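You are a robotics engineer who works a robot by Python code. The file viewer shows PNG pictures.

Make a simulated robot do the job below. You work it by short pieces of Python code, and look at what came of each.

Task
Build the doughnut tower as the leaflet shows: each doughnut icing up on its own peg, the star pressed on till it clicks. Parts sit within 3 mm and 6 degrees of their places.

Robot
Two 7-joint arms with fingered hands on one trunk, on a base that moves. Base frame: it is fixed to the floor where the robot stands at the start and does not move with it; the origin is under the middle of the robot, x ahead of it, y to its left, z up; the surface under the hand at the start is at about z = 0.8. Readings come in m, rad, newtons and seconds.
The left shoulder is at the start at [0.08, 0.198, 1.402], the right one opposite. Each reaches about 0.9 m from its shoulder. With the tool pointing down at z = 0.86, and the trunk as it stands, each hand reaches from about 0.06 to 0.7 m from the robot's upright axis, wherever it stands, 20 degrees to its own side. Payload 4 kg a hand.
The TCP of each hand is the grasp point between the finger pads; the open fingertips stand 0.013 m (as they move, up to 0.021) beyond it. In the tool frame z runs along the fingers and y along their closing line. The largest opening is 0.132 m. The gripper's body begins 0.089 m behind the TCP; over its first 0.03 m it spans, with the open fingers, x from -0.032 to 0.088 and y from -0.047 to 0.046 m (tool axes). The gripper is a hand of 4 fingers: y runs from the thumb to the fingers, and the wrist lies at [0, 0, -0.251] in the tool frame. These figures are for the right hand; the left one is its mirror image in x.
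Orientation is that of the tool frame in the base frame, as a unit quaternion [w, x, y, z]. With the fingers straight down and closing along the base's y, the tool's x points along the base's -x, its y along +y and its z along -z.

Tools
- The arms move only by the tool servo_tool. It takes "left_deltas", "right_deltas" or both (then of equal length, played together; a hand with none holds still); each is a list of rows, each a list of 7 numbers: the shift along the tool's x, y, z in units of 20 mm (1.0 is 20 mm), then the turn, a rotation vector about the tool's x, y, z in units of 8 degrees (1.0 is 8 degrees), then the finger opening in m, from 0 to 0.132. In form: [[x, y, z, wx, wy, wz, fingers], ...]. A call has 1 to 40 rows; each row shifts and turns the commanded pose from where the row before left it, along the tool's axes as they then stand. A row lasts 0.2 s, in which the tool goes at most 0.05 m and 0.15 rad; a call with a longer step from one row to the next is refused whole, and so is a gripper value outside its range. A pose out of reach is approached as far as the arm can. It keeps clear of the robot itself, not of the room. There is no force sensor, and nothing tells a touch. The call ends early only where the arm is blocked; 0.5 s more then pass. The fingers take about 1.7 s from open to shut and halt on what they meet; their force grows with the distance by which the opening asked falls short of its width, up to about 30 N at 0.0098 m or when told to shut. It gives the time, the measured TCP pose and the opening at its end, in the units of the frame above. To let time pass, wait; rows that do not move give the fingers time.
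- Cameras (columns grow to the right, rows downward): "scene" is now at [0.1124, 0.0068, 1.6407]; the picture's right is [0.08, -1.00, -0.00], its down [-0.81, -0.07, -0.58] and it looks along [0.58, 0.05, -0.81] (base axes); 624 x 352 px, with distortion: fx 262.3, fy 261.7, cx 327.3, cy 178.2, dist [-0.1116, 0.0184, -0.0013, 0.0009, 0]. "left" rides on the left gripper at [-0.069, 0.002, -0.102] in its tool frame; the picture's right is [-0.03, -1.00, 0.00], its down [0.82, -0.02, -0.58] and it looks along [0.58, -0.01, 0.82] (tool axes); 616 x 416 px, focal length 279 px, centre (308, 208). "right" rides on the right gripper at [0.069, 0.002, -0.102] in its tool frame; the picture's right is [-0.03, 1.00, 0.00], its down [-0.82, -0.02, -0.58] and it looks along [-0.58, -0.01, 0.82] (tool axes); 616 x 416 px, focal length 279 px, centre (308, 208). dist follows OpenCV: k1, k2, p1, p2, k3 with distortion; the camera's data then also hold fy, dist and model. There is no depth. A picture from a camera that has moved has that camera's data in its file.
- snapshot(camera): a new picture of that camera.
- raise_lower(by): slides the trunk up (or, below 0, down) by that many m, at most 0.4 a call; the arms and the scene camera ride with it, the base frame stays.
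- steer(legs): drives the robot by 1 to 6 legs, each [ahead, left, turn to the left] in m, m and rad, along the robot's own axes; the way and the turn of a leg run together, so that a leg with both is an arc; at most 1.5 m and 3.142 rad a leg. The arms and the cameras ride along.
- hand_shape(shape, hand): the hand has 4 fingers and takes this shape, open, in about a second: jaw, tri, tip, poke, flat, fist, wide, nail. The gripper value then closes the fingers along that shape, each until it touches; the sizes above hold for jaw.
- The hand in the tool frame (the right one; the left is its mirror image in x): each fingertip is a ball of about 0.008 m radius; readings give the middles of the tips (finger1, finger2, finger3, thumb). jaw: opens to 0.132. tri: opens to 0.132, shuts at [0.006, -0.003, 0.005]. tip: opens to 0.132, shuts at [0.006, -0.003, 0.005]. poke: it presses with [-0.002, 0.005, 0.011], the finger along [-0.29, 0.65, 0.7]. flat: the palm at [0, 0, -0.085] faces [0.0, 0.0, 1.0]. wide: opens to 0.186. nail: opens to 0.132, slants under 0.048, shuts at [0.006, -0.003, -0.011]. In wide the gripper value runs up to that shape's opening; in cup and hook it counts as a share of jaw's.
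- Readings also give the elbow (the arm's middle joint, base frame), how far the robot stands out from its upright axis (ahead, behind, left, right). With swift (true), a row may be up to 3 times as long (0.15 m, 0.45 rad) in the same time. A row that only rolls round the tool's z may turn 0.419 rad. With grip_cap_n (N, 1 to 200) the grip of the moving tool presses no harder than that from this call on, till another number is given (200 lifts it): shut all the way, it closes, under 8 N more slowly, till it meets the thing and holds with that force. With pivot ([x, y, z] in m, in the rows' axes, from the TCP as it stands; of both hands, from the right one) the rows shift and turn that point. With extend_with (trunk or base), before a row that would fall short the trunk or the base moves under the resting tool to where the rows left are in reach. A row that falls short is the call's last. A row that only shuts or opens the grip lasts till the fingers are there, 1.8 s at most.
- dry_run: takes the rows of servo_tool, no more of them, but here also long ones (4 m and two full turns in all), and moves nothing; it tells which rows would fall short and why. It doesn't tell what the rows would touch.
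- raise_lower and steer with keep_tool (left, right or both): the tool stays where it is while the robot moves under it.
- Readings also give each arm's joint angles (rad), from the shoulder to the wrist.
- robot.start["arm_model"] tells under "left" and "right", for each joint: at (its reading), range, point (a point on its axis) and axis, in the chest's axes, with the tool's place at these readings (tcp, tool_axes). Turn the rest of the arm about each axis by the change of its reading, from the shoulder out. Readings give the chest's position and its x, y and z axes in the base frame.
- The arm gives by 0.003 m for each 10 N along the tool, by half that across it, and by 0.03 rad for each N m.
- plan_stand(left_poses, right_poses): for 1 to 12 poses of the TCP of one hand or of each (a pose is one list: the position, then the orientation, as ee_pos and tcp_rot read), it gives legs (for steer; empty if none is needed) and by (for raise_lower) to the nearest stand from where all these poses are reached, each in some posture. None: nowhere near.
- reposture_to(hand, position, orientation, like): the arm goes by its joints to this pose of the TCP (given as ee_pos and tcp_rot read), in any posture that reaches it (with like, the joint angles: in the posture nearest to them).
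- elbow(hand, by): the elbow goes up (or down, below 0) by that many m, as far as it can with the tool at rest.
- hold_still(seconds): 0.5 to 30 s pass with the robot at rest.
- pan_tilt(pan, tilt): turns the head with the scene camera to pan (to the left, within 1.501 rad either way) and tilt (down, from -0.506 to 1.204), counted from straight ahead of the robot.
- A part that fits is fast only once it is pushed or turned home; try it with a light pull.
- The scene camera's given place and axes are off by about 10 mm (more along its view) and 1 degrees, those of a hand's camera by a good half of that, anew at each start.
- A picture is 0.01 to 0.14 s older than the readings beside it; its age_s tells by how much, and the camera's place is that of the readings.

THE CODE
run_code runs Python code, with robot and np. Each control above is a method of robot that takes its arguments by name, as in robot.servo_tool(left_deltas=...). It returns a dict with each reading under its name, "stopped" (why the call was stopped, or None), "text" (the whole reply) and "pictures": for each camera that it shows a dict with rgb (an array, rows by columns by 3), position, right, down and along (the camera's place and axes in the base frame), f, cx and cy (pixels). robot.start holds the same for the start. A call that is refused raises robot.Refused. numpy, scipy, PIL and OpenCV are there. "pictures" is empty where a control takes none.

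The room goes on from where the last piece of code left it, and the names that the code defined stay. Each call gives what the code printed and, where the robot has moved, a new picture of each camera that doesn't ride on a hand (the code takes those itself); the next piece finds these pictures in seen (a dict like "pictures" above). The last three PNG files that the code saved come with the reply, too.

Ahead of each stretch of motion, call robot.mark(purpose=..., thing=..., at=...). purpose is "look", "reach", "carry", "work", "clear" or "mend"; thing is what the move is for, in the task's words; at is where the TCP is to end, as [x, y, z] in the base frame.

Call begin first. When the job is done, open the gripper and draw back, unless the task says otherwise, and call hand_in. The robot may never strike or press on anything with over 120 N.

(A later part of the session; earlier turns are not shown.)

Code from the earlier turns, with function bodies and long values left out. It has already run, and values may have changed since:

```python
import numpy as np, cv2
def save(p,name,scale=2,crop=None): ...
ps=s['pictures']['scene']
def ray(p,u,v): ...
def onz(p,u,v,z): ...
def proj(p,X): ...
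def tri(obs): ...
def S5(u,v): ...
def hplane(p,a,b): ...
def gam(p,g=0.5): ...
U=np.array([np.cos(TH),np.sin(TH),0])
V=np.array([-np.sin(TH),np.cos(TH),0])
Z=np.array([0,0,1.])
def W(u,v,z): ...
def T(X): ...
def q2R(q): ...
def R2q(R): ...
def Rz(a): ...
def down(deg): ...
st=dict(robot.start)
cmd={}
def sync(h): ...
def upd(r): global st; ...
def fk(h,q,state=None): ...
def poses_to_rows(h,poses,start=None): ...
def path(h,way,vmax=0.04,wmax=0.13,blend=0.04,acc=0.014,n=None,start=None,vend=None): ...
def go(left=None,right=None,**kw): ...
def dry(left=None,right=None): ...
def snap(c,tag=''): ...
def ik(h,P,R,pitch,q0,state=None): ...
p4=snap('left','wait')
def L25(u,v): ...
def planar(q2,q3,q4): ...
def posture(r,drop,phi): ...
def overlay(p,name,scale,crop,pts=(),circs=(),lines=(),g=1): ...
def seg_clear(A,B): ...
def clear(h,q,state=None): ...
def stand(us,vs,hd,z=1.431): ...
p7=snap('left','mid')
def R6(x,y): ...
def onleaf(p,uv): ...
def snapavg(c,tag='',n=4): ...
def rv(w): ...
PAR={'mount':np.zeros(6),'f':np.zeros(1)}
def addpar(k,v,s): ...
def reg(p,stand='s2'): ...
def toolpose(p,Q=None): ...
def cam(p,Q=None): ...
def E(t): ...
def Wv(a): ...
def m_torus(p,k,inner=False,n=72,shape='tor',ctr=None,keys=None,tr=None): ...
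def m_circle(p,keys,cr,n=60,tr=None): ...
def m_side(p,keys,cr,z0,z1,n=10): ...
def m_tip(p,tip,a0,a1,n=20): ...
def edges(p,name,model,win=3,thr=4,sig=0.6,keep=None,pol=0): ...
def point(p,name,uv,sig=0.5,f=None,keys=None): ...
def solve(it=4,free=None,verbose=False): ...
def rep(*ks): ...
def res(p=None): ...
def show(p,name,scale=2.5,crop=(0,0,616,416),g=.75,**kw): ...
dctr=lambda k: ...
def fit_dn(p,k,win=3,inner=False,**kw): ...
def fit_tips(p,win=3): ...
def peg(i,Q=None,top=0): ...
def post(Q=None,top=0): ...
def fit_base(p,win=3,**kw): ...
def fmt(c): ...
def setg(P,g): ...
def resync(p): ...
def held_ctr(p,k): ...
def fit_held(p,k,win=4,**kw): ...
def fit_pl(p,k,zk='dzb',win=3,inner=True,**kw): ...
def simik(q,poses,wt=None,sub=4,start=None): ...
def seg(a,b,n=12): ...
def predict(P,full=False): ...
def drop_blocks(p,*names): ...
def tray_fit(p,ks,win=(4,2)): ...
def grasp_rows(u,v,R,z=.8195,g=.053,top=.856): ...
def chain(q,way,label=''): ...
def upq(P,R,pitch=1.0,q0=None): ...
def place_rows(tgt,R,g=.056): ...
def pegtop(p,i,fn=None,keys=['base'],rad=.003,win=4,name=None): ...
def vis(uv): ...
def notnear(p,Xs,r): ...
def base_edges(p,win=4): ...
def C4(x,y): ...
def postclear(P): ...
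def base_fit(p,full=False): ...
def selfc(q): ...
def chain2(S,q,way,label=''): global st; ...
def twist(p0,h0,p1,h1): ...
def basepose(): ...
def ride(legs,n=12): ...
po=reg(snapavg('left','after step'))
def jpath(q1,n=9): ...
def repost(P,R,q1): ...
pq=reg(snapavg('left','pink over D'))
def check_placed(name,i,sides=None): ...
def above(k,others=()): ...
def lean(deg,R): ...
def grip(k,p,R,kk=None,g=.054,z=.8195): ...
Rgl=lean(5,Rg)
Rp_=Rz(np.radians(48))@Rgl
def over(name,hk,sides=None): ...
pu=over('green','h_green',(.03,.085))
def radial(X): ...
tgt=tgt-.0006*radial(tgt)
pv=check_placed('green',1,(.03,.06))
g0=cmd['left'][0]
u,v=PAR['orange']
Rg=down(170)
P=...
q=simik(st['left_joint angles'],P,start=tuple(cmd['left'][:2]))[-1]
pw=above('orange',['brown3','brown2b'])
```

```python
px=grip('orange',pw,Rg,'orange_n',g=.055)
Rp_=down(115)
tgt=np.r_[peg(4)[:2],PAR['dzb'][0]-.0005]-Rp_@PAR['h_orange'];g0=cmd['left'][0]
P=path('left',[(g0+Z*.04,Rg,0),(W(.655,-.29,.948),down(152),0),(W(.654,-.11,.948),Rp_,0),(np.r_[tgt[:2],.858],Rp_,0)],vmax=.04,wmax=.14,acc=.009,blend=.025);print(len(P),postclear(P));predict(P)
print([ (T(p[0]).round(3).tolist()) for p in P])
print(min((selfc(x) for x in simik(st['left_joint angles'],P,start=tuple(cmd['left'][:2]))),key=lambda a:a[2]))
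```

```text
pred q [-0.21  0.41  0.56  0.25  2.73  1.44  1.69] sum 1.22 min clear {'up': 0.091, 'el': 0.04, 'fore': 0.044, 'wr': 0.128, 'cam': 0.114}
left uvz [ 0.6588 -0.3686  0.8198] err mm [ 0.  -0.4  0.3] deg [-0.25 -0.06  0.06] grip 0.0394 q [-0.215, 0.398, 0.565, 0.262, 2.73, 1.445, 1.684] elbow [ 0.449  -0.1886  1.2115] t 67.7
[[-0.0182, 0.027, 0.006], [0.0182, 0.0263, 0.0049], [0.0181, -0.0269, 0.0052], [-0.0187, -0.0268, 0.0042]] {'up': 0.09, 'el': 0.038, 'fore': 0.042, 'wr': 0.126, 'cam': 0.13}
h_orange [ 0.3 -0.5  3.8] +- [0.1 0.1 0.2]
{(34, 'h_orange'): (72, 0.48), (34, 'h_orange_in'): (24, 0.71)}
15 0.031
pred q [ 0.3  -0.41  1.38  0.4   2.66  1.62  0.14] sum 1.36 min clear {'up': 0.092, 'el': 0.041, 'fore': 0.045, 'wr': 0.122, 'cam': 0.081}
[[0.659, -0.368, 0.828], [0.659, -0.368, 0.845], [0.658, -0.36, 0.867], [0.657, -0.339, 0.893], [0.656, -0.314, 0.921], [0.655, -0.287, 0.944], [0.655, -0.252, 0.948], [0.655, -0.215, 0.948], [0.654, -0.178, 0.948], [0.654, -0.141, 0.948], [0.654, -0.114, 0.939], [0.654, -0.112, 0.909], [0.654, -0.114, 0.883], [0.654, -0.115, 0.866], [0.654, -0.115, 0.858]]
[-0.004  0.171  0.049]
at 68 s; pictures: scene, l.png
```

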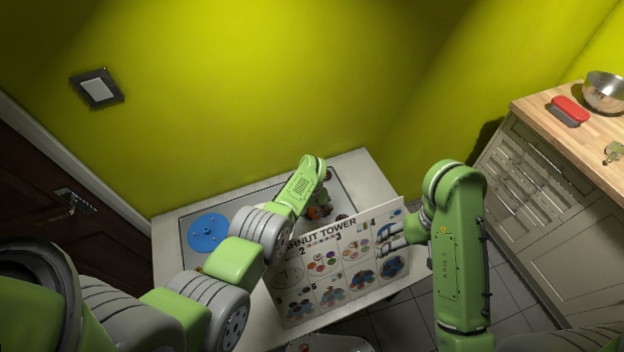

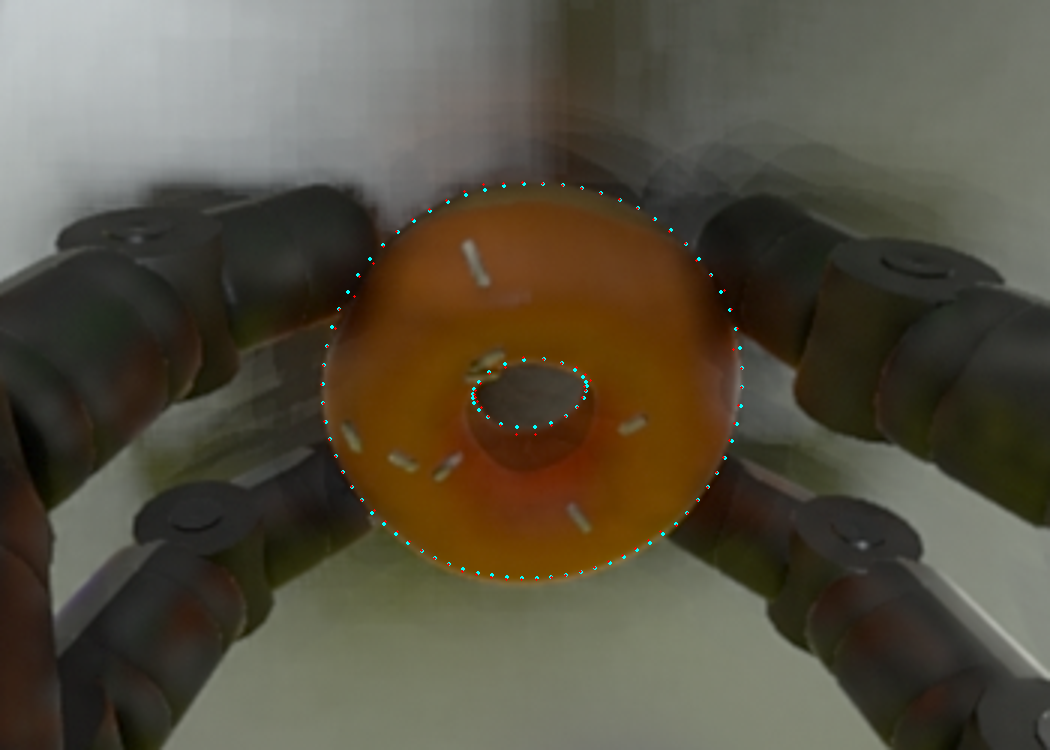

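```python
robot.mark(purpose='carry',thing='orange doughnut',at=list(tgt))
r=go(left=P)
py=over('orange','h_orange',(.03,.085))
```

```text
left uvz [ 0.6539 -0.1156  0.8566] err mm [ 0.  -0.5 -1.4] deg [-0.26  0.22 -0.15] grip 0.0386 q [0.305, -0.398, 1.269, 0.534, 2.635, 1.684, 0.11] elbow [ 0.3631 -0.0583  1.1948] t 71.3
shot35 [-0.2 -0.2  0.   0.2 -0.1 -0.1] +- [0.2 0.2 0.3 1.4 1.4 3. ]
{(35, 'plate'): (45, 0.23), (35, 'postside'): (15, 0.15)}
h_orange2 [ 0.5 -0.6  3.8] +- [0.2 0.2 0.2]
at 71 s; pictures: scene, l.png
```

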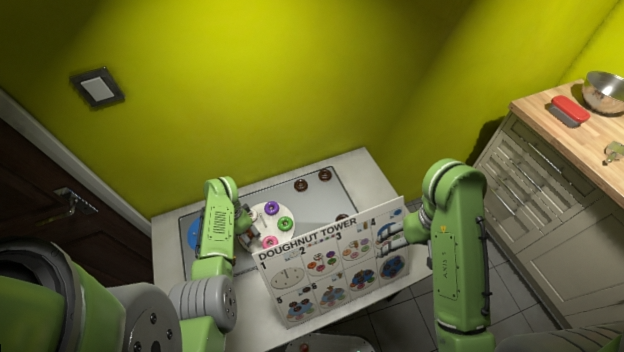

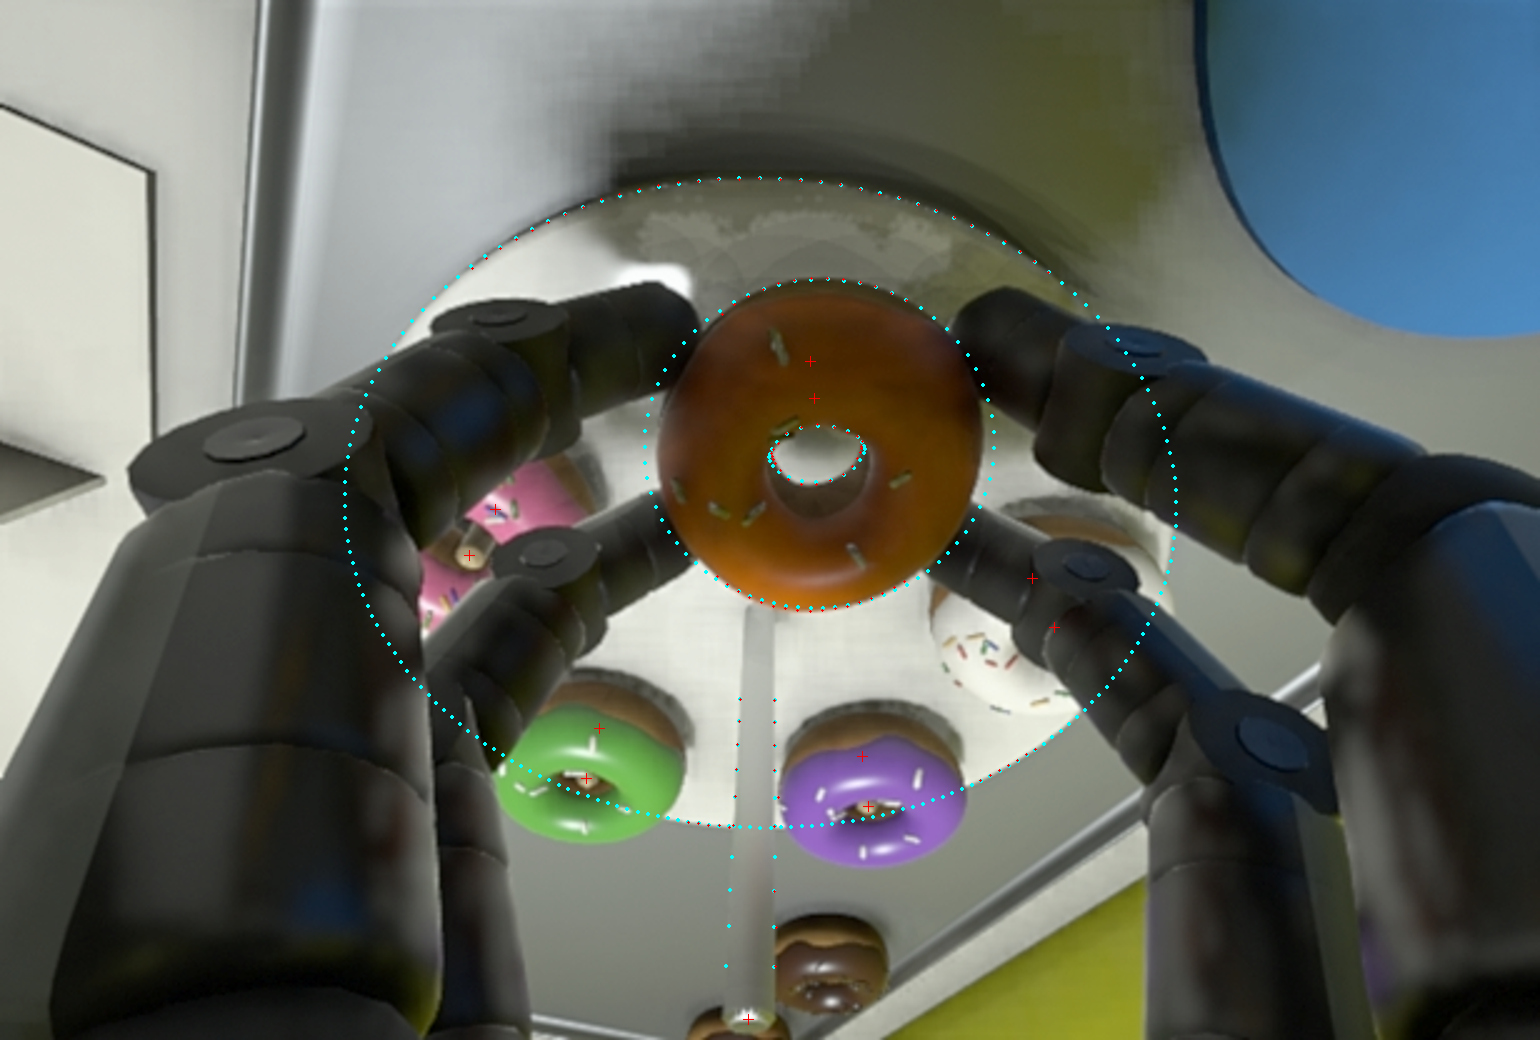

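```python
resync(py);tgt=np.r_[peg(4)[:2],PAR['dzb'][0]-.0005]-Rp_@PAR['h_orange2'];tgt=tgt-.0006*radial(tgt);print(T(cmd['left'][0]),T(tgt))
P=place_rows(tgt,Rp_);predict(P)
r=go(left=P);print(fmt(clear('left',st['left_joint angles'])))
pz=check_placed('orange',4,(.03,.06))
```

```text
[ 0.6534 -0.1154  0.8565] [ 0.6531 -0.1149  0.8297]
pred q [ 0.3  -0.34  1.18  0.51  2.66  1.6   0.15] sum 1.34 min clear {'up': 0.129, 'el': 0.056, 'fore': 0.044, 'wr': 0.124, 'cam': 0.173}
left uvz [ 0.6542 -0.1143  0.8318] err mm [1.2 0.6 2.1] deg [ 0.09 -0.07 -0.05] grip 0.0586 q [0.302, -0.344, 1.176, 0.517, 2.662, 1.607, 0.145] elbow [ 0.3683 -0.0619  1.1849] t 73.9
{'up': 0.13, 'el': 0.056, 'fore': 0.044, 'wr': 0.124, 'cam': 0.182}
shot36 [ 0.2 -0.2 -0.9  0.6  0.4  0. ] +- [0.2 0.2 0.3 1.4 1.4 3. ]
{(36, 'plate'): (31, 0.3), (36, 'postside'): (17, 0.1)}
offset mm [-0.   0.5]
at 74 s; pictures: scene, l.png
```

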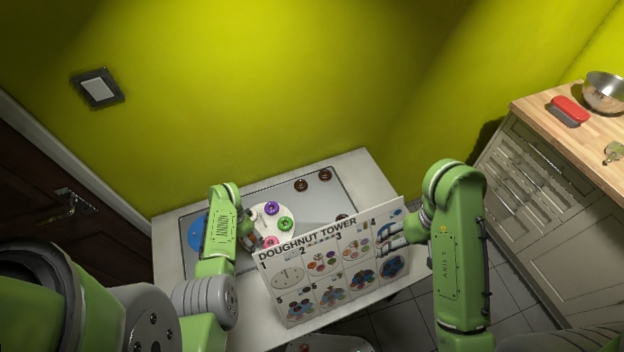

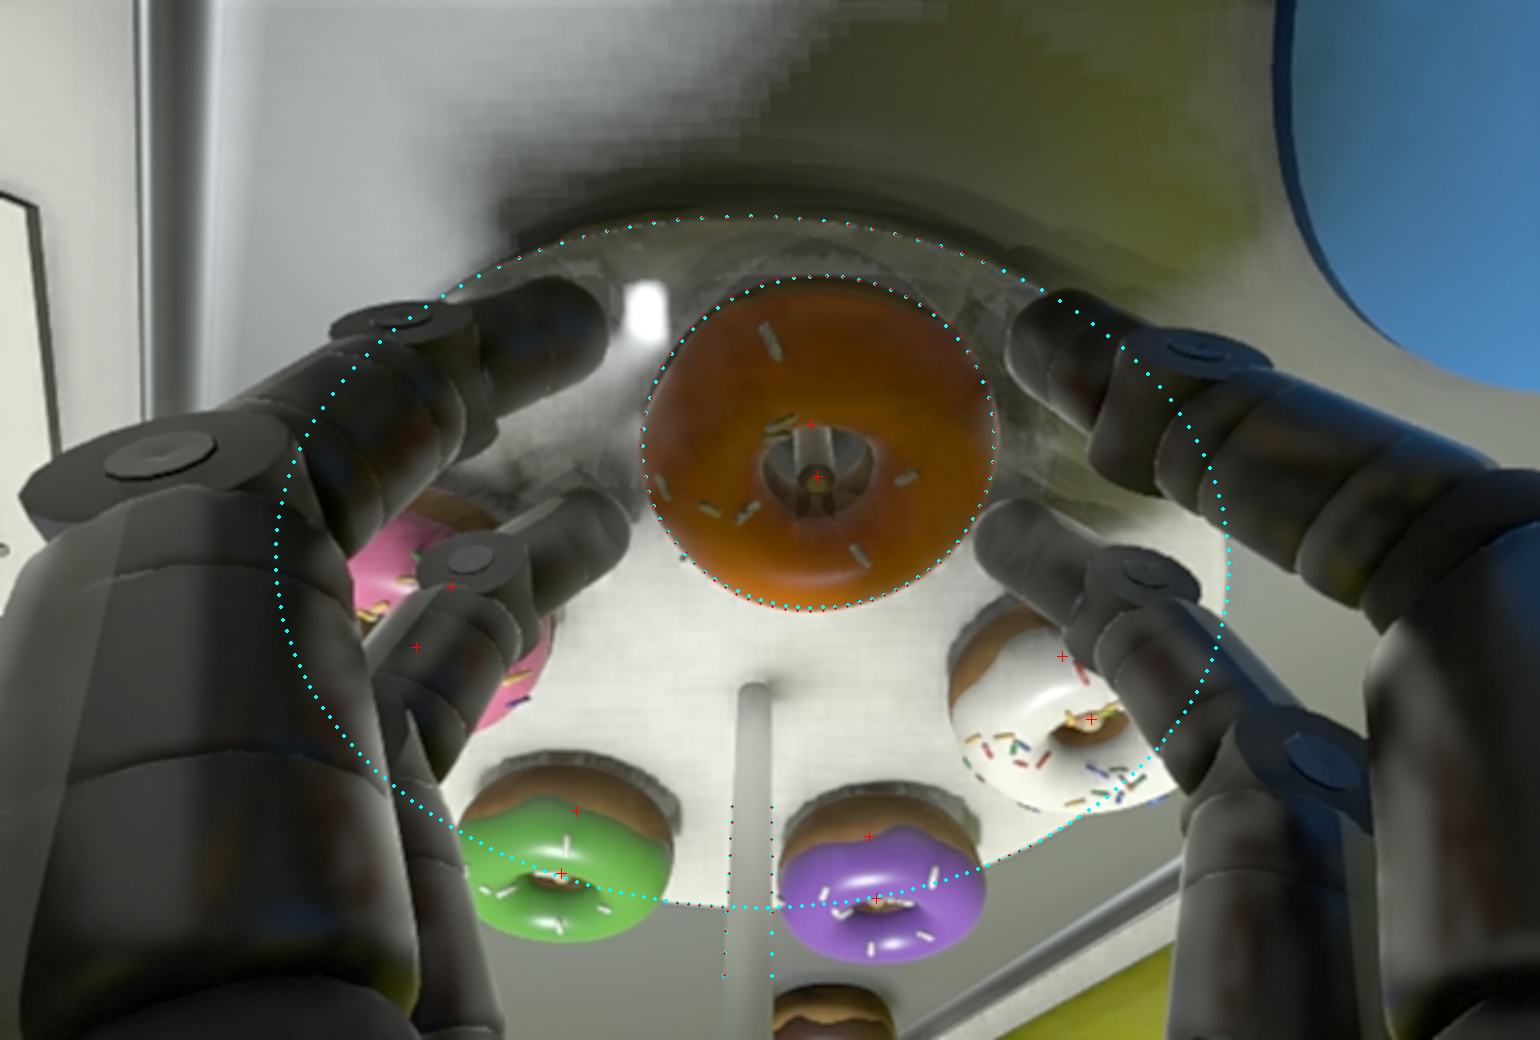

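```python
solve(2);rep('mount','base','dz','dzb','tor','white2','purple2','pink2','green2','orange2');print([T(peg(i))[:2] for i in range(5)])
c4=cam(p4);ZT=PAR['dz'][0]-.0126;print(ZT)
b=T(onz(c4,340+212/6-.5,10+290/6-.5,ZT));print('sleeve bottom',b,[T(onz(c4,340+247/6-.5,10+317/6-.5,z)) for z in(.85,.86,.87)])
# sleeve: u,v,height,R,r
addpar('slv',[b[0],b[1],.055,.011,.0045],[.01,.01,.02,.003,.002]);addpar('zt',[ZT],.0007)
slvc=lambda Q,t:W(Q['slv'][0],Q['slv'][1],Q['zt'][0]+t*Q['slv'][2])
point(p4,'slvtop',(340+247/6-.5,10+317/6-.5),.4,f=lambda Q:slvc(Q,1),keys=['slv','zt']);point(p4,'slvbot',(340+203/6-.5,10+285/6-.5),1,f=lambda Q:slvc(Q,0),keys=['slv','zt'])
solve(3,free=['slv'])
def fit_slv(p,w=3,hole=True,sides=False):
    edges(p,'slvrim',m_circle(p,['slv','zt'],lambda Q:(slvc(Q,1),Q['slv'][3]),40),w,sig=1.0)
    if hole: edges(p,'slvhole',m_circle(p,['slv','zt'],lambda Q:(slvc(Q,1),Q['slv'][4]),20),min(w,2),sig=1.0)
    if sides: edges(p,'slvside',m_side(p,['slv','zt'],lambda Q:(slvc(Q,0),Q['slv'][3]),.004,.045),w,sig=1.0)
for w in (3,2): fit_slv(p4,w);solve(2,free=['slv'])
# blue: u,v,thickness,R,hub height,hub R,hole r,peg circle,peg angle,peg height
bc=T(onz(c4,*L25(1205,240),ZT+.004));print(bc)
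addpar('blu',[bc[0],bc[1],.004,.078,.022,.011,.0045,.047,np.radians(190),.0175],[.01,.01,.002,.01,.01,.003,.002,.01,1,.002])
bluc=lambda Q,t:W(Q['blu'][0],Q['blu'][1],Q['zt'][0]+Q['blu'][2]+t*Q['blu'][4])
def bpeg(i,Q=None,top=1):
    Q=Q or PAR;b=Q['blu'];a=b[8]+i*2*np.pi/3;return bluc(Q,0)+b[7]*(np.cos(a)*U+np.sin(a)*V)+Z*b[9]*top
def C6(x,y): return (340+x/6-.5,10+y/6-.5)
for i,uv in enumerate([(656,621),(1005,665),(1001,287)]): point(p4,'bpeg%d'%i,C6(*uv),.5,f=lambda Q,i=i:bpeg(i,Q),keys=['blu','zt'])
point(p4,'hub',C6(898,540),.4,f=lambda Q:bluc(Q,1),keys=['blu','zt'])
point(po,'hub',L25(1135,846),.7,f=lambda Q:bluc(Q,1),keys=['blu','zt'])
solve(4,free=['blu'])
def fit_blu(p,w=3,keep=None,hub=True):
    edges(p,'blurim',m_circle(p,['blu','zt'],lambda Q:(bluc(Q,0),Q['blu'][3]),120),w,sig=1.0,keep=keep)
    if hub:
        edges(p,'hubhole',m_circle(p,['blu','zt'],lambda Q:(bluc(Q,1),Q['blu'][6]),20),2,sig=1.0)
        edges(p,'hubrim',m_circle(p,['blu','zt'],lambda Q:(bluc(Q,1),Q['blu'][5]),40),2,thr=2,sig=1.0)
for w in (6,3,2): fit_blu(p4,w,keep=lambda uv:~((uv[:,0]>495)&(uv[:,1]>115)));solve(2,free=['blu'])
rep('slv','blu');print(np.degrees(PAR['blu'][8]))
show(p4,'l.png',6,(340,10,570,180),circs=[(slvc(PAR,0),PAR['slv'][3]),(bluc(PAR,0),PAR['blu'][5])])
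show(pu,'l2.png',4,(300,250,616,416),pts=[bpeg(i,top=t) for i in range(3) for t in (0,1)],circs=[(bluc(PAR,0),PAR['blu'][3]),(bluc(PAR,0),PAR['blu'][5])])
```

```text
mount [12.7  6.   8.8 -2.4 -0.2 -2.1] +- [0.2 0.2 0.4 1.  1.1 0.9]
base [ 675.4 -181.8  814.8  103.3   69.9 3132.7   17.4    3.    92.5    3.9] +- [0.3 0.3 0.5 0.2 0.3 3.1 0.4 2.  0.4 0.1]
dz [816.2] +- [0.5]
dzb [827.] +- [0.5]
tor [17.9  9.8 12.8] +- [0.1 0.1 0.1]
white2 [ 733.6 -142.1] +- [0.4 0.4]
purple2 [ 733.2 -223.2] +- [0.4 0.3]
pink2 [ 606.6 -181.3] +- [0.4 0.4]
green2 [ 652.8 -247.8] +- [0.4 0.4]
orange2 [ 654.2 -114.4] +- [0.4 0.4]
[array([ 0.6055, -0.1812]), array([ 0.6532, -0.2481]), array([ 0.7316, -0.2234]), array([ 0.7324, -0.1413]), array([ 0.6544, -0.1152])]
0.8036329650066412
sleeve bottom [0.5967 0.0594 0.8036] [array([0.5937, 0.0607, 0.85  ]), array([0.5912, 0.062 , 0.86  ]), array([0.5888, 0.0633, 0.87  ])]
[0.7448 0.0192 0.8076]
slv [594.4  60.2  43.5  12.5   3.7] +- [1.2 0.6 4.8 0.3 0.3]
blu [ 742.2   20.     3.6   79.4   23.5   12.1    3.6   46.8 3569.9   18.1] +- [0.4 0.2 0.7 0.2 0.5 0.2 0.3 0.4 7.6 0.7]
204.53743300508472
at 74 s; pictures: l.png, l2.png
```

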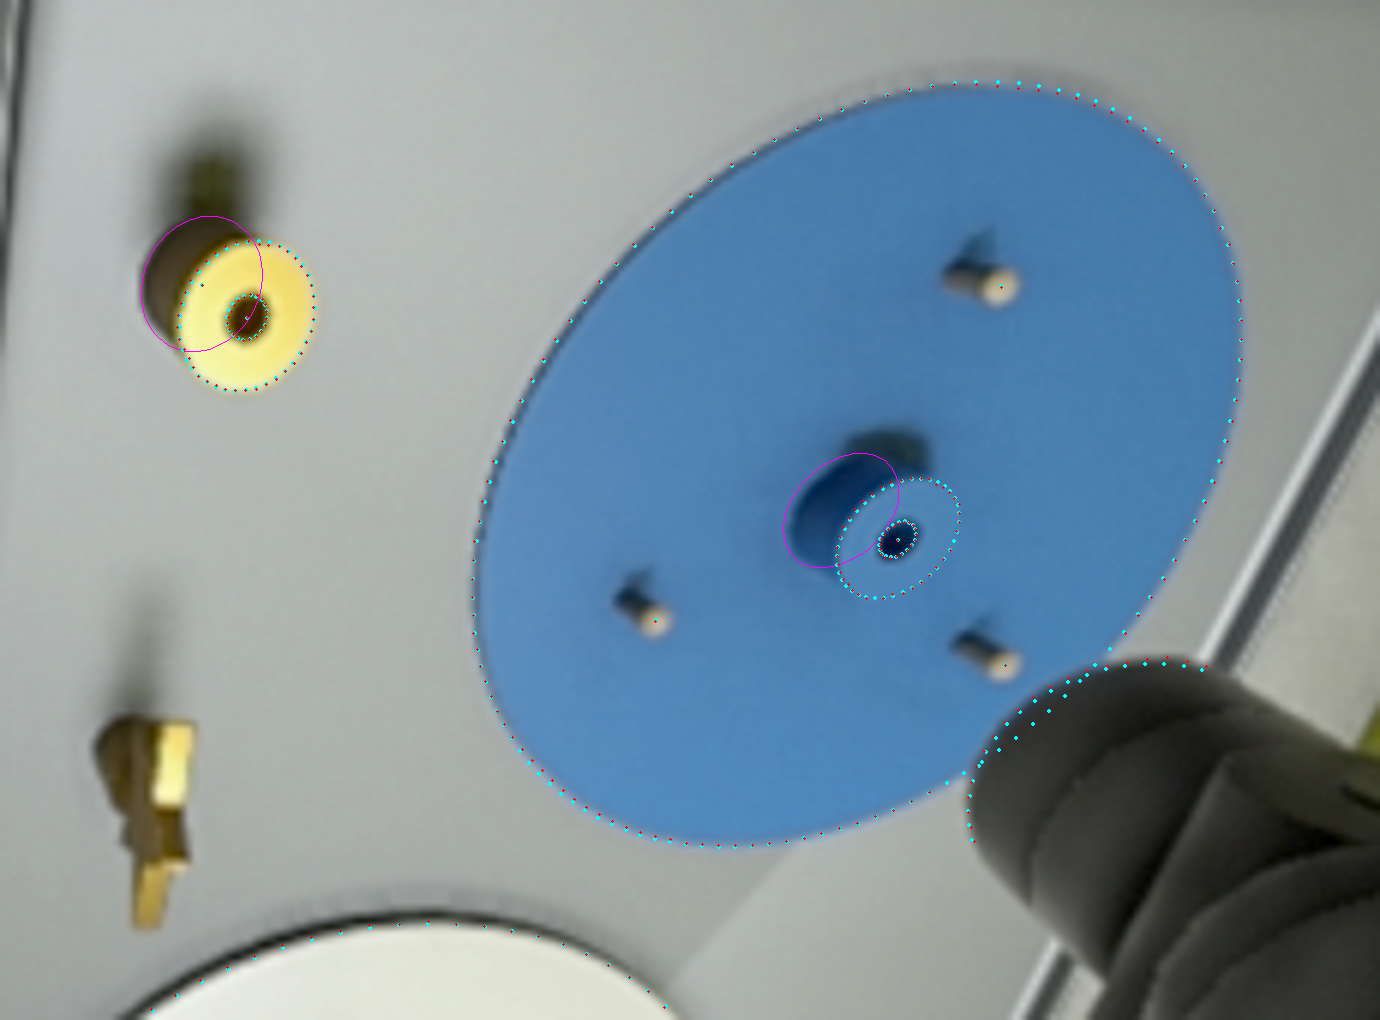

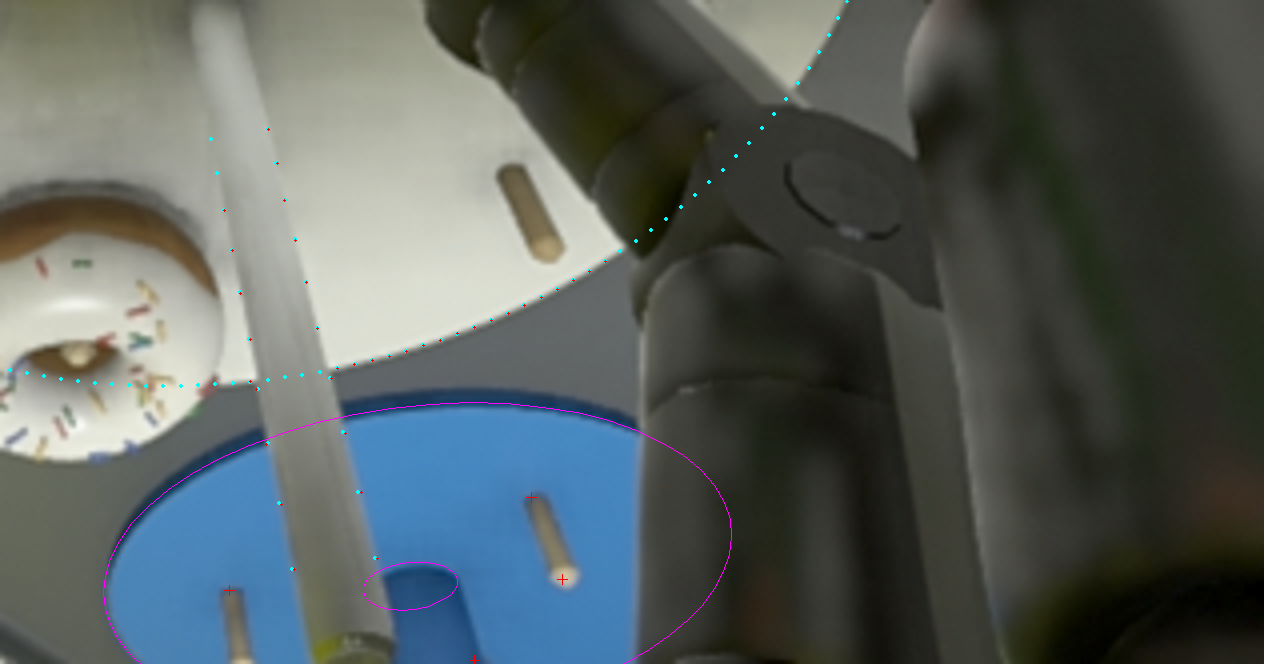

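```python
resync(pz);cmd['left'][2]=.056;g0=cmd['left'][0]
su,sv=PAR['slv'][:2];Rs=down(100);Pa=W(su,sv,.925)
robot.mark(purpose='reach',thing='sleeve',at=list(W(su,sv,.845)))
P=path('left',[(g0+Z*.04,Rp_,.056),(g0+Z*.075+V*.02,Rp_,.056)],vmax=.03,acc=.01,blend=.015);print(len(P),postclear(P));predict(P)
q=simik(st['left_joint angles'],P,start=tuple(cmd['left'][:2]))[-1];print(selfc(q))
for pitch in (1.6,1.7,1.8,1.9):
    q1=upq(Pa,Rs,pitch);print(pitch,q1.round(2),selfc(q1),T(fk('left',q1)[0][3]))
    qq=chain(q1,[(W(su,sv,.845),Rs,0)]);print(selfc(qq));qq=chain(qq,[(W(su,sv,.92),Rs,0),(post()+Z*.15,Rs,0),(post()+Z*.042,Rs,0)])
```

```text
5 0.031
pred q [ 0.35 -0.5   1.43  0.58  2.56  1.83 -0.  ] sum 1.51 min clear {'up': 0.133, 'el': 0.059, 'fore': 0.048, 'wr': 0.124, 'cam': 0.164}
[0.004 0.17  0.052]
1.6 [ 0.8  -0.73  1.46  0.87  2.5   1.95 -0.77] [0.001 0.117 0.031] [ 0.3031 -0.0337  1.2036]
 [ 0.8  -0.58  1.22  0.79  2.62  1.71 -0.66] sum 1.42 {'up': 0.175, 'el': 0.132, 'fore': 0.131, 'wr': 0.185, 'cam': 0.242}
[0.015 0.131 0.045]
 [ 0.15 -0.15  0.99  0.63  2.6   1.76 -0.03] sum 1.46 {'up': 0.099, 'el': 0.031, 'fore': 0.033, 'wr': 0.123, 'cam': 0.156}
1.7 [ 0.8  -0.62  1.2   1.12  2.42  2.1  -0.85] [0.012 0.128 0.042] [ 0.302  -0.034   1.1729]
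 [ 0.8  -0.49  0.97  1.03  2.56  1.83 -0.71] sum 1.51 {'up': 0.167, 'el': 0.127, 'fore': 0.127, 'wr': 0.185, 'cam': 0.242}
[0.024 0.141 0.055]
 [ 0.15 -0.09  0.77  0.86  2.55  1.86 -0.08] sum 1.54 {'up': 0.087, 'el': 0.017, 'fore': 0.02, 'wr': 0.123, 'cam': 0.156}
1.8 [ 0.8  -0.46  0.89  1.37  2.33  2.26 -0.95] [0.027 0.144 0.059] [ 0.3037 -0.0335  1.1423]
 [ 0.8  -0.36  0.66  1.29  2.51  1.95 -0.77] sum 1.6 {'up': 0.158, 'el': 0.122, 'fore': 0.124, 'wr': 0.185, 'cam': 0.242}
[0.038 0.156 0.073]
 [ 0.15  0.02  0.49  1.1   2.5   1.96 -0.13] sum 1.61 {'up': 0.076, 'el': 0.005, 'fore': 0.009, 'wr': 0.123, 'cam': 0.156}
1.9 [ 0.8  -0.24  0.47  1.67  2.2   2.44 -1.08] [0.051 0.168 0.089] [ 0.3084 -0.032   1.1119]
 [ 0.8  -0.16  0.26  1.58  2.45  2.06 -0.83] sum 1.67 {'up': 0.149, 'el': 0.118, 'fore': 0.121, 'wr': 0.185, 'cam': 0.242}
[0.061 0.178 0.103]
 [ 0.15  0.18  0.12  1.36  2.45  2.05 -0.17] sum 1.66 {'up': 0.068, 'el': -0.003, 'fore': 0.0, 'wr': 0.123, 'cam': 0.156}
at 74 s; pictures: none, as the robot has not moved
```

```python
c4=cam(p4);c7=cam(p7)
print('socket',T(onz(c4,*C6(135,754),ZT)))
print('far arm tip',tri([(c4,*C6(147,925)),(c7,*L25(736,32))]),T(tri([(c4,*C6(147,925)),(c7,*L25(736,32))])[0]))
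b=onz(c4,*C6(135,754),ZT)
for n,uv in [('top',(170,864)),('near arm',(178,724)),('far arm',(147,925))]:
    o,d=ray(c4,*C6(*uv));print(n,T(o+d*((b-o)@U)/(d@U)))
save(pq,'l.png',8,(530,110,616,220));save(ps,'s.png',20,(295,190,322,216))
```

```text
socket [ 0.5945 -0.0406  0.8036]
far arm tip (array([0.5874, 0.0946, 0.8536]), [np.float64(0.0002912342765014864), np.float64(0.0002912342765016215)]) [ 0.5918 -0.0617  0.8536]
top [ 0.5945 -0.0458  0.8554]
near arm [ 0.5945 -0.019   0.8425]
far arm [ 0.5945 -0.0667  0.8432]
at 74 s; pictures: l.png, s.png
```

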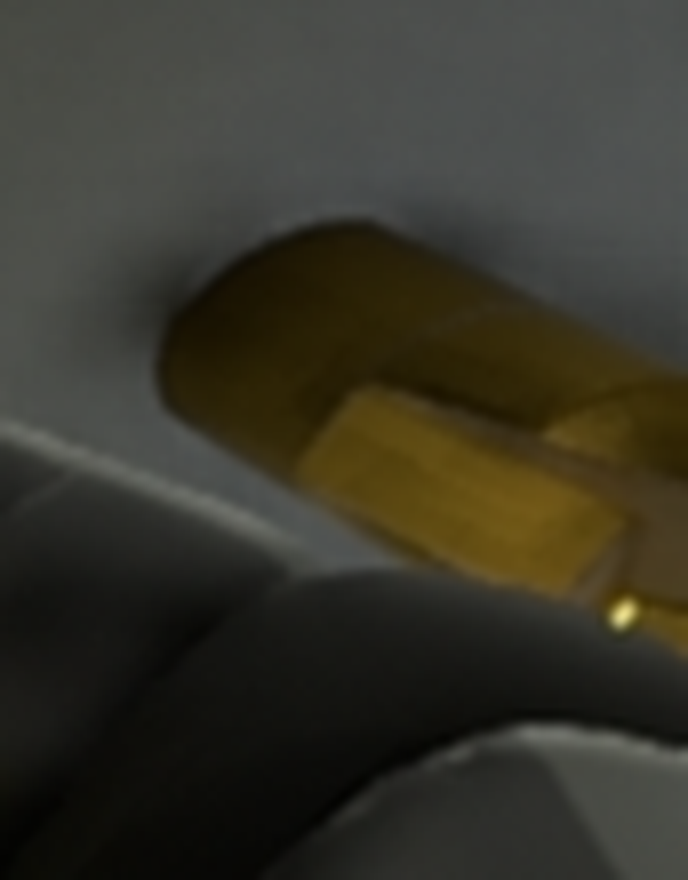

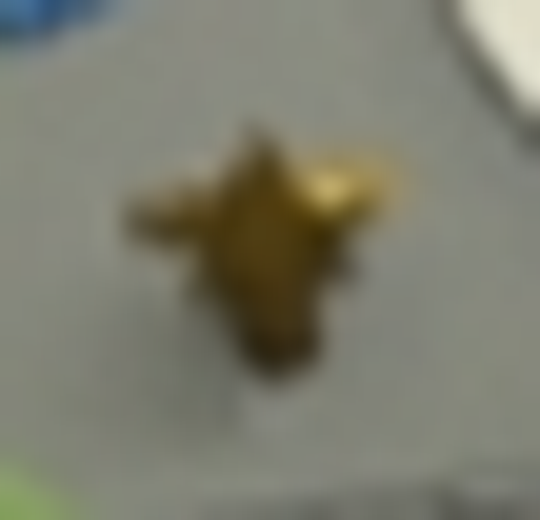

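```python
P=path('left',[(g0+Z*.04,Rp_,.056),(g0+Z*.08+V*.015,Rp_,.056)],vmax=.03,acc=.01,blend=.015)
r=go(left=P)
Pa=W(su,sv,.908);q1=upq(Pa,Rs,1.64);jpath(q1);print(selfc(q1))
repost(Pa,Rs,q1)
r=upd(robot.hand_shape(shape='tri',hand='left'));print(st['left_fingertips'],st['left_grip_width'],st['left_shape'],st['time']);sync('left')
s1=reg(snapavg('left','above sleeve'));addpar(s1['k'],np.zeros(6),[.001,.001,.0007,.0015,.0015,.002])
show(s1,'l.png',circs=[(slvc(PAR,0),PAR['slv'][3]),(slvc(PAR,1),PAR['slv'][3]),(post(),PAR['base'][3]),(bluc(PAR,0),PAR['blu'][3])],pts=[post(top=1)])
```

```text
left uvz [ 0.653  -0.0984  0.909 ] err mm [-0.7  0.9 -1.7] deg [ 0.1  -0.24  0.46] grip 0.056 q [0.34, -0.503, 1.429, 0.604, 2.553, 1.85, 0.009] elbow [ 0.3513 -0.0517  1.2093] t 75.3
q [ 0.8  -0.62  1.21  1.05  2.47  2.01 -0.8 ] path [[0.652, -0.098, 0.911], [0.646, -0.054, 0.909], [0.634, -0.013, 0.908], [0.617, 0.026, 0.907], [0.594, 0.06, 0.908]] tilt 0.2 post 0.046 leaf 0.088 self 0.037
[0.011 0.127 0.041]
STOPPED: stopped (right hand): the arm was blocked; the commanded pose is now the measured one
uvz [0.6086 0.0433 0.9083] err [ 14.2 -16.9   0.3] q [0.752, -0.716, 1.546, 0.67, 2.587, 1.813, -0.63] t 76.8 grip 0.0562 {'up': 0.194, 'el': 0.147, 'fore': 0.146, 'wr': 0.177, 'cam': 0.237}
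[[-0.0179, 0.073, 0.0053], [0.0175, 0.0729, 0.0051], [0.018, -0.0728, 0.0058], [-0.0183, -0.0733, 0.0056]] 0.1264 tri 77.8
at 78 s; pictures: scene, l.png
```

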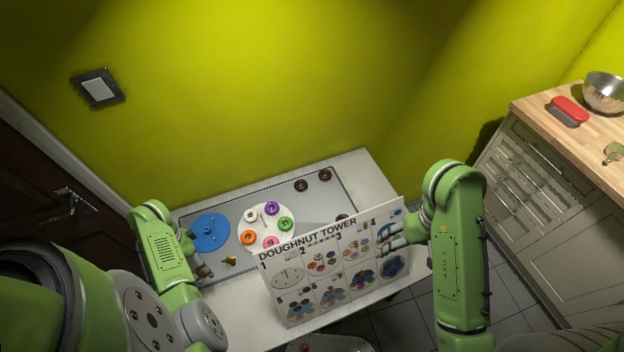

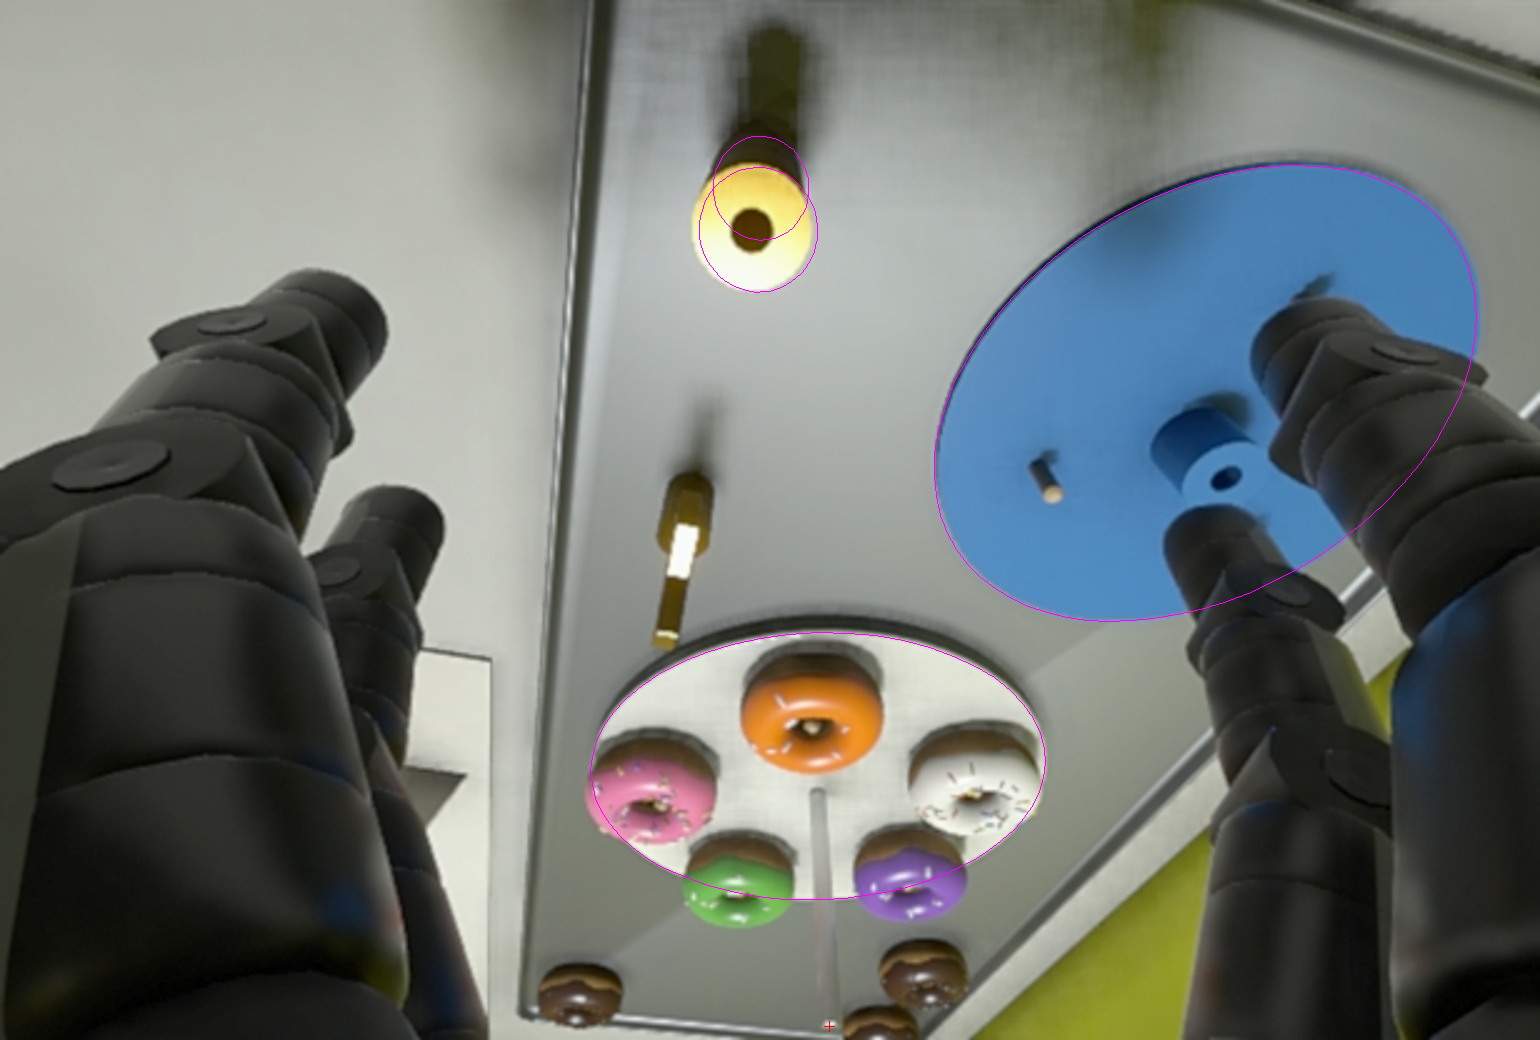

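```python
print(T(st['right_ee_pos']),st['right_joint angles'],st['robot x, y, heading'],selfc(st['left_joint angles']),st['left_joint angles'],T(st['left_elbow']))
for w in (4,2):
    edges(s1,'plate',m_circle(s1,['base'],lambda Q:(post(Q),Q['base'][3]),120),w,sig=1.0,pol=-1,keep=notnear(s1,[peg(i)+Z*.0126 for i in range(5)],.031))
    fit_blu(s1,w,keep=lambda uv:(uv[:,0]<460)|(uv[:,1]<115),hub=False)
    point(s1,'hub',L25(1226,477),.5,f=lambda Q:bluc(Q,1),keys=['blu','zt']);point(s1,'bpeg0',L25(1052,493),.5,f=lambda Q:bpeg(0,Q),keys=['blu','zt'])
    point(s1,'slvtop',L25(752,230),.5,f=lambda Q:slvc(Q,1),keys=['slv','zt'])
    solve(2)
    fit_slv(s1,w+1);fit_slv(p4,2)
    edges(s1,'slvbot',m_circle(s1,['slv','zt'],lambda Q:(slvc(Q,0),Q['slv'][3]),16,tr=(60,150)),w+2,thr=2,sig=1.5)
    solve(2)
rep('slv','blu','zt',s1['k']);res(s1);show(s1,'l.png',8,(250,30,360,280),g=.5,circs=[(slvc(PAR,0),PAR['slv'][3])])
```

```text
[ 0.3404 -0.4941  1.0803] [-0.094, -1.021, 1.621, 1.449, 1.885, 2.819, 0.408] [0.161, -0.1433, -0.226] [-0.001  0.122  0.029] [0.752, -0.714, 1.546, 0.67, 2.585, 1.815, -0.628] [ 0.3143 -0.0336  1.2177]
slv [593.   60.8  48.4  12.3   4.1] +- [0.5 0.6 1.4 0.1 0.1]
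blu [ 742.3   20.1    3.2   79.4   23.5   12.1    3.6   47.  3569.5   17.8] +- [0.8 0.5 1.1 0.3 0.4 0.2 0.3 0.3 6.7 0.5]
zt [803.7] +- [0.7]
shot37 [ 0.4 -0.6  0.3  0.1  0.2 -1. ] +- [0.5 0.5 0.4 1.3 1.4 1.5]
{(37, 'plate'): (59, 0.13), (37, 'blurim'): (81, 0.24), (37, 'hub'): (1, 0.34), (37, 'bpeg0'): (1, 0.18), (37, 'slvtop'): (1, 0.11), (37, 'slvrim'): (40, 0.17), (37, 'slvhole'): (20, 0.15), (37, 'slvbot'): (16, 1.21)}
at 78 s; pictures: l.png
```

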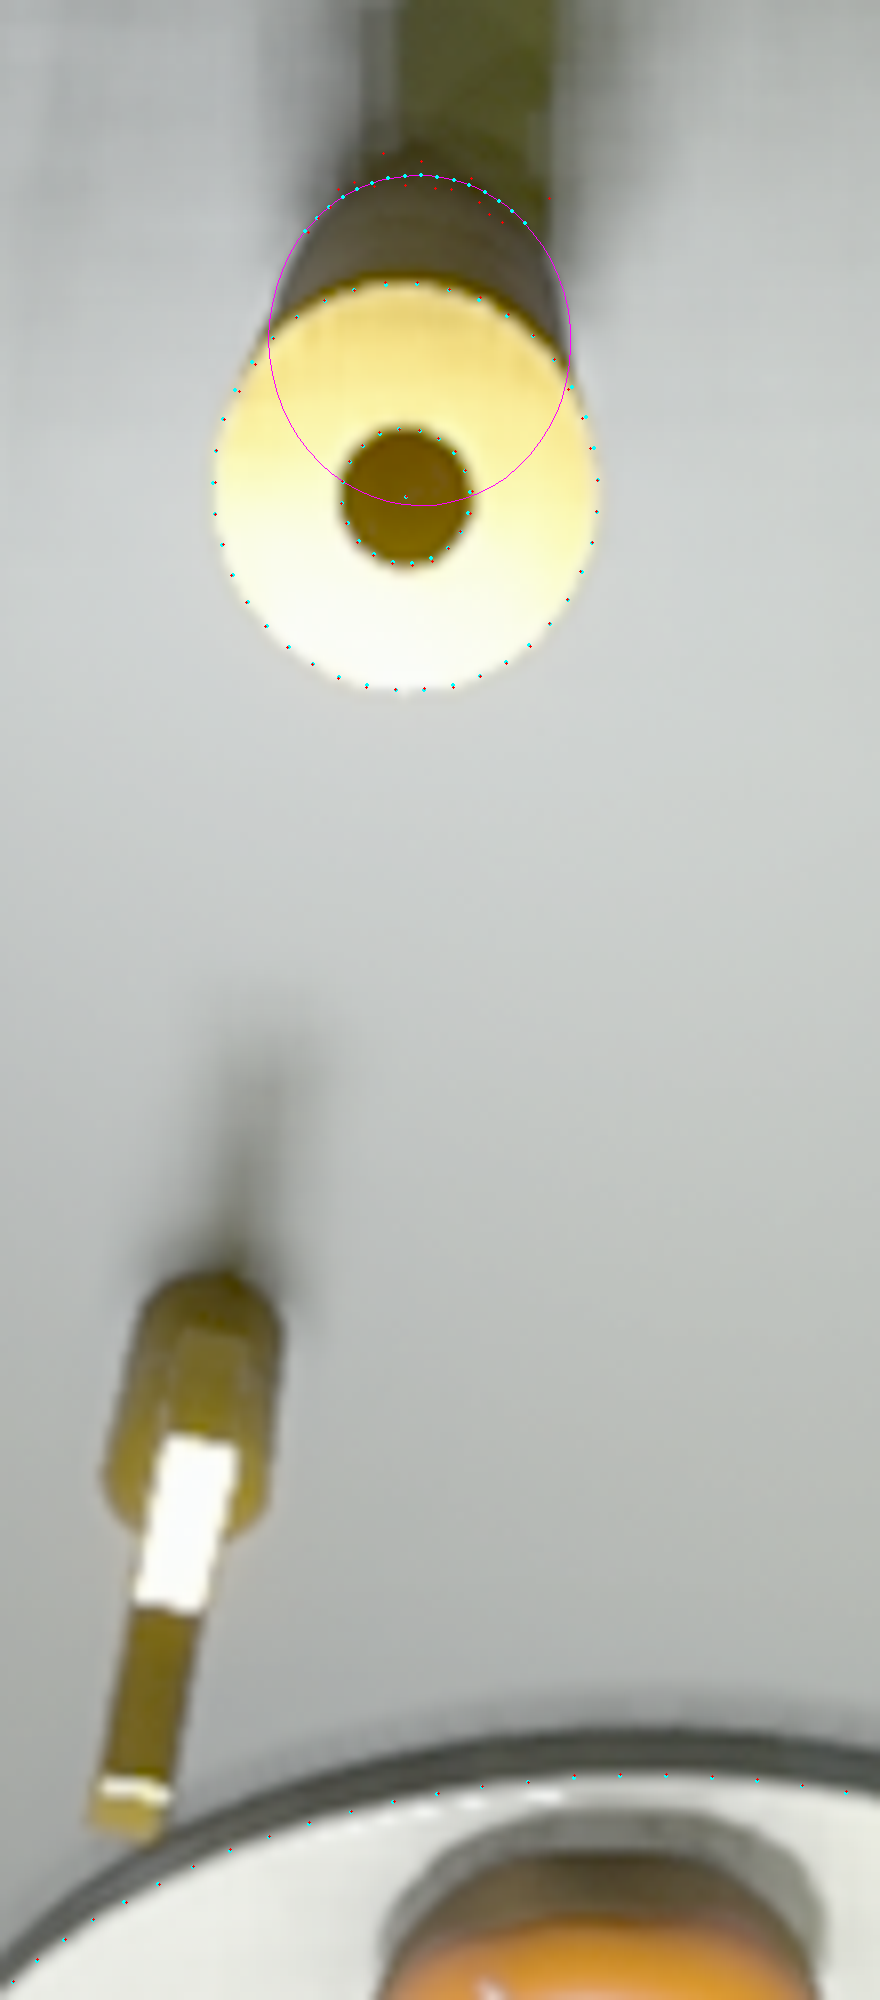

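```python
robot.mark(purpose='mend',thing='sleeve (elbow down, clear of the body)',at=list(st['left_ee_pos']))
r=upd(robot.elbow(hand='left',by=-0.045));print(st['left_joint angles'],T(st['left_elbow']),selfc(st['left_joint angles']),T(st['left_ee_pos']),st['time'])
sync('left');su,sv=PAR['slv'][:2]
robot.mark(purpose='reach',thing='sleeve',at=list(W(su,sv,.845)))
P=setg(path('left',[(W(su,sv,.882),Rs,.036)],vmax=.012,acc=.004,n=6),.036);predict(P)
r=go(left=P);print(st['left_fingertips'],selfc(st['left_joint angles']))
s2=reg(snapavg('left','just above sleeve'));addpar(s2['k'],np.zeros(6),[.001,.001,.0007,.0015,.0015,.002])
show(s2,'l.png',circs=[(slvc(PAR,0),PAR['slv'][3]),(slvc(PAR,1),PAR['slv'][3])])
```

```text
[0.752, -0.714, 1.548, 0.67, 2.585, 1.815, -0.628] [ 0.3143 -0.0336  1.2177] [-0.001  0.122  0.029] [0.608  0.0428 0.9086] 78.5
pred q [ 0.81 -0.71  1.49  0.66  2.61  1.73 -0.67] sum 1.44 min clear {'up': 0.194, 'el': 0.148, 'fore': 0.147, 'wr': 0.18, 'cam': 0.24}
STOPPED: stopped in row 2 (left hand): the arm was blocked; the commanded pose is now the measured one
left uvz [0.6082 0.0429 0.909 ] err mm [ 15.2 -17.9  27. ] deg [-0.66 -0.29  1.46] grip 0.1073 q [0.752, -0.714, 1.548, 0.67, 2.583, 1.817, -0.632] elbow [ 0.3143 -0.0336  1.2177] t 79.2
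[[-0.018, 0.0573, 0.0053], [0.0185, 0.0575, 0.005], [0.018, -0.0576, 0.0056], [-0.0191, -0.0588, 0.0052]] [-0.001  0.122  0.029]
at 79 s; pictures: scene, l.png
```

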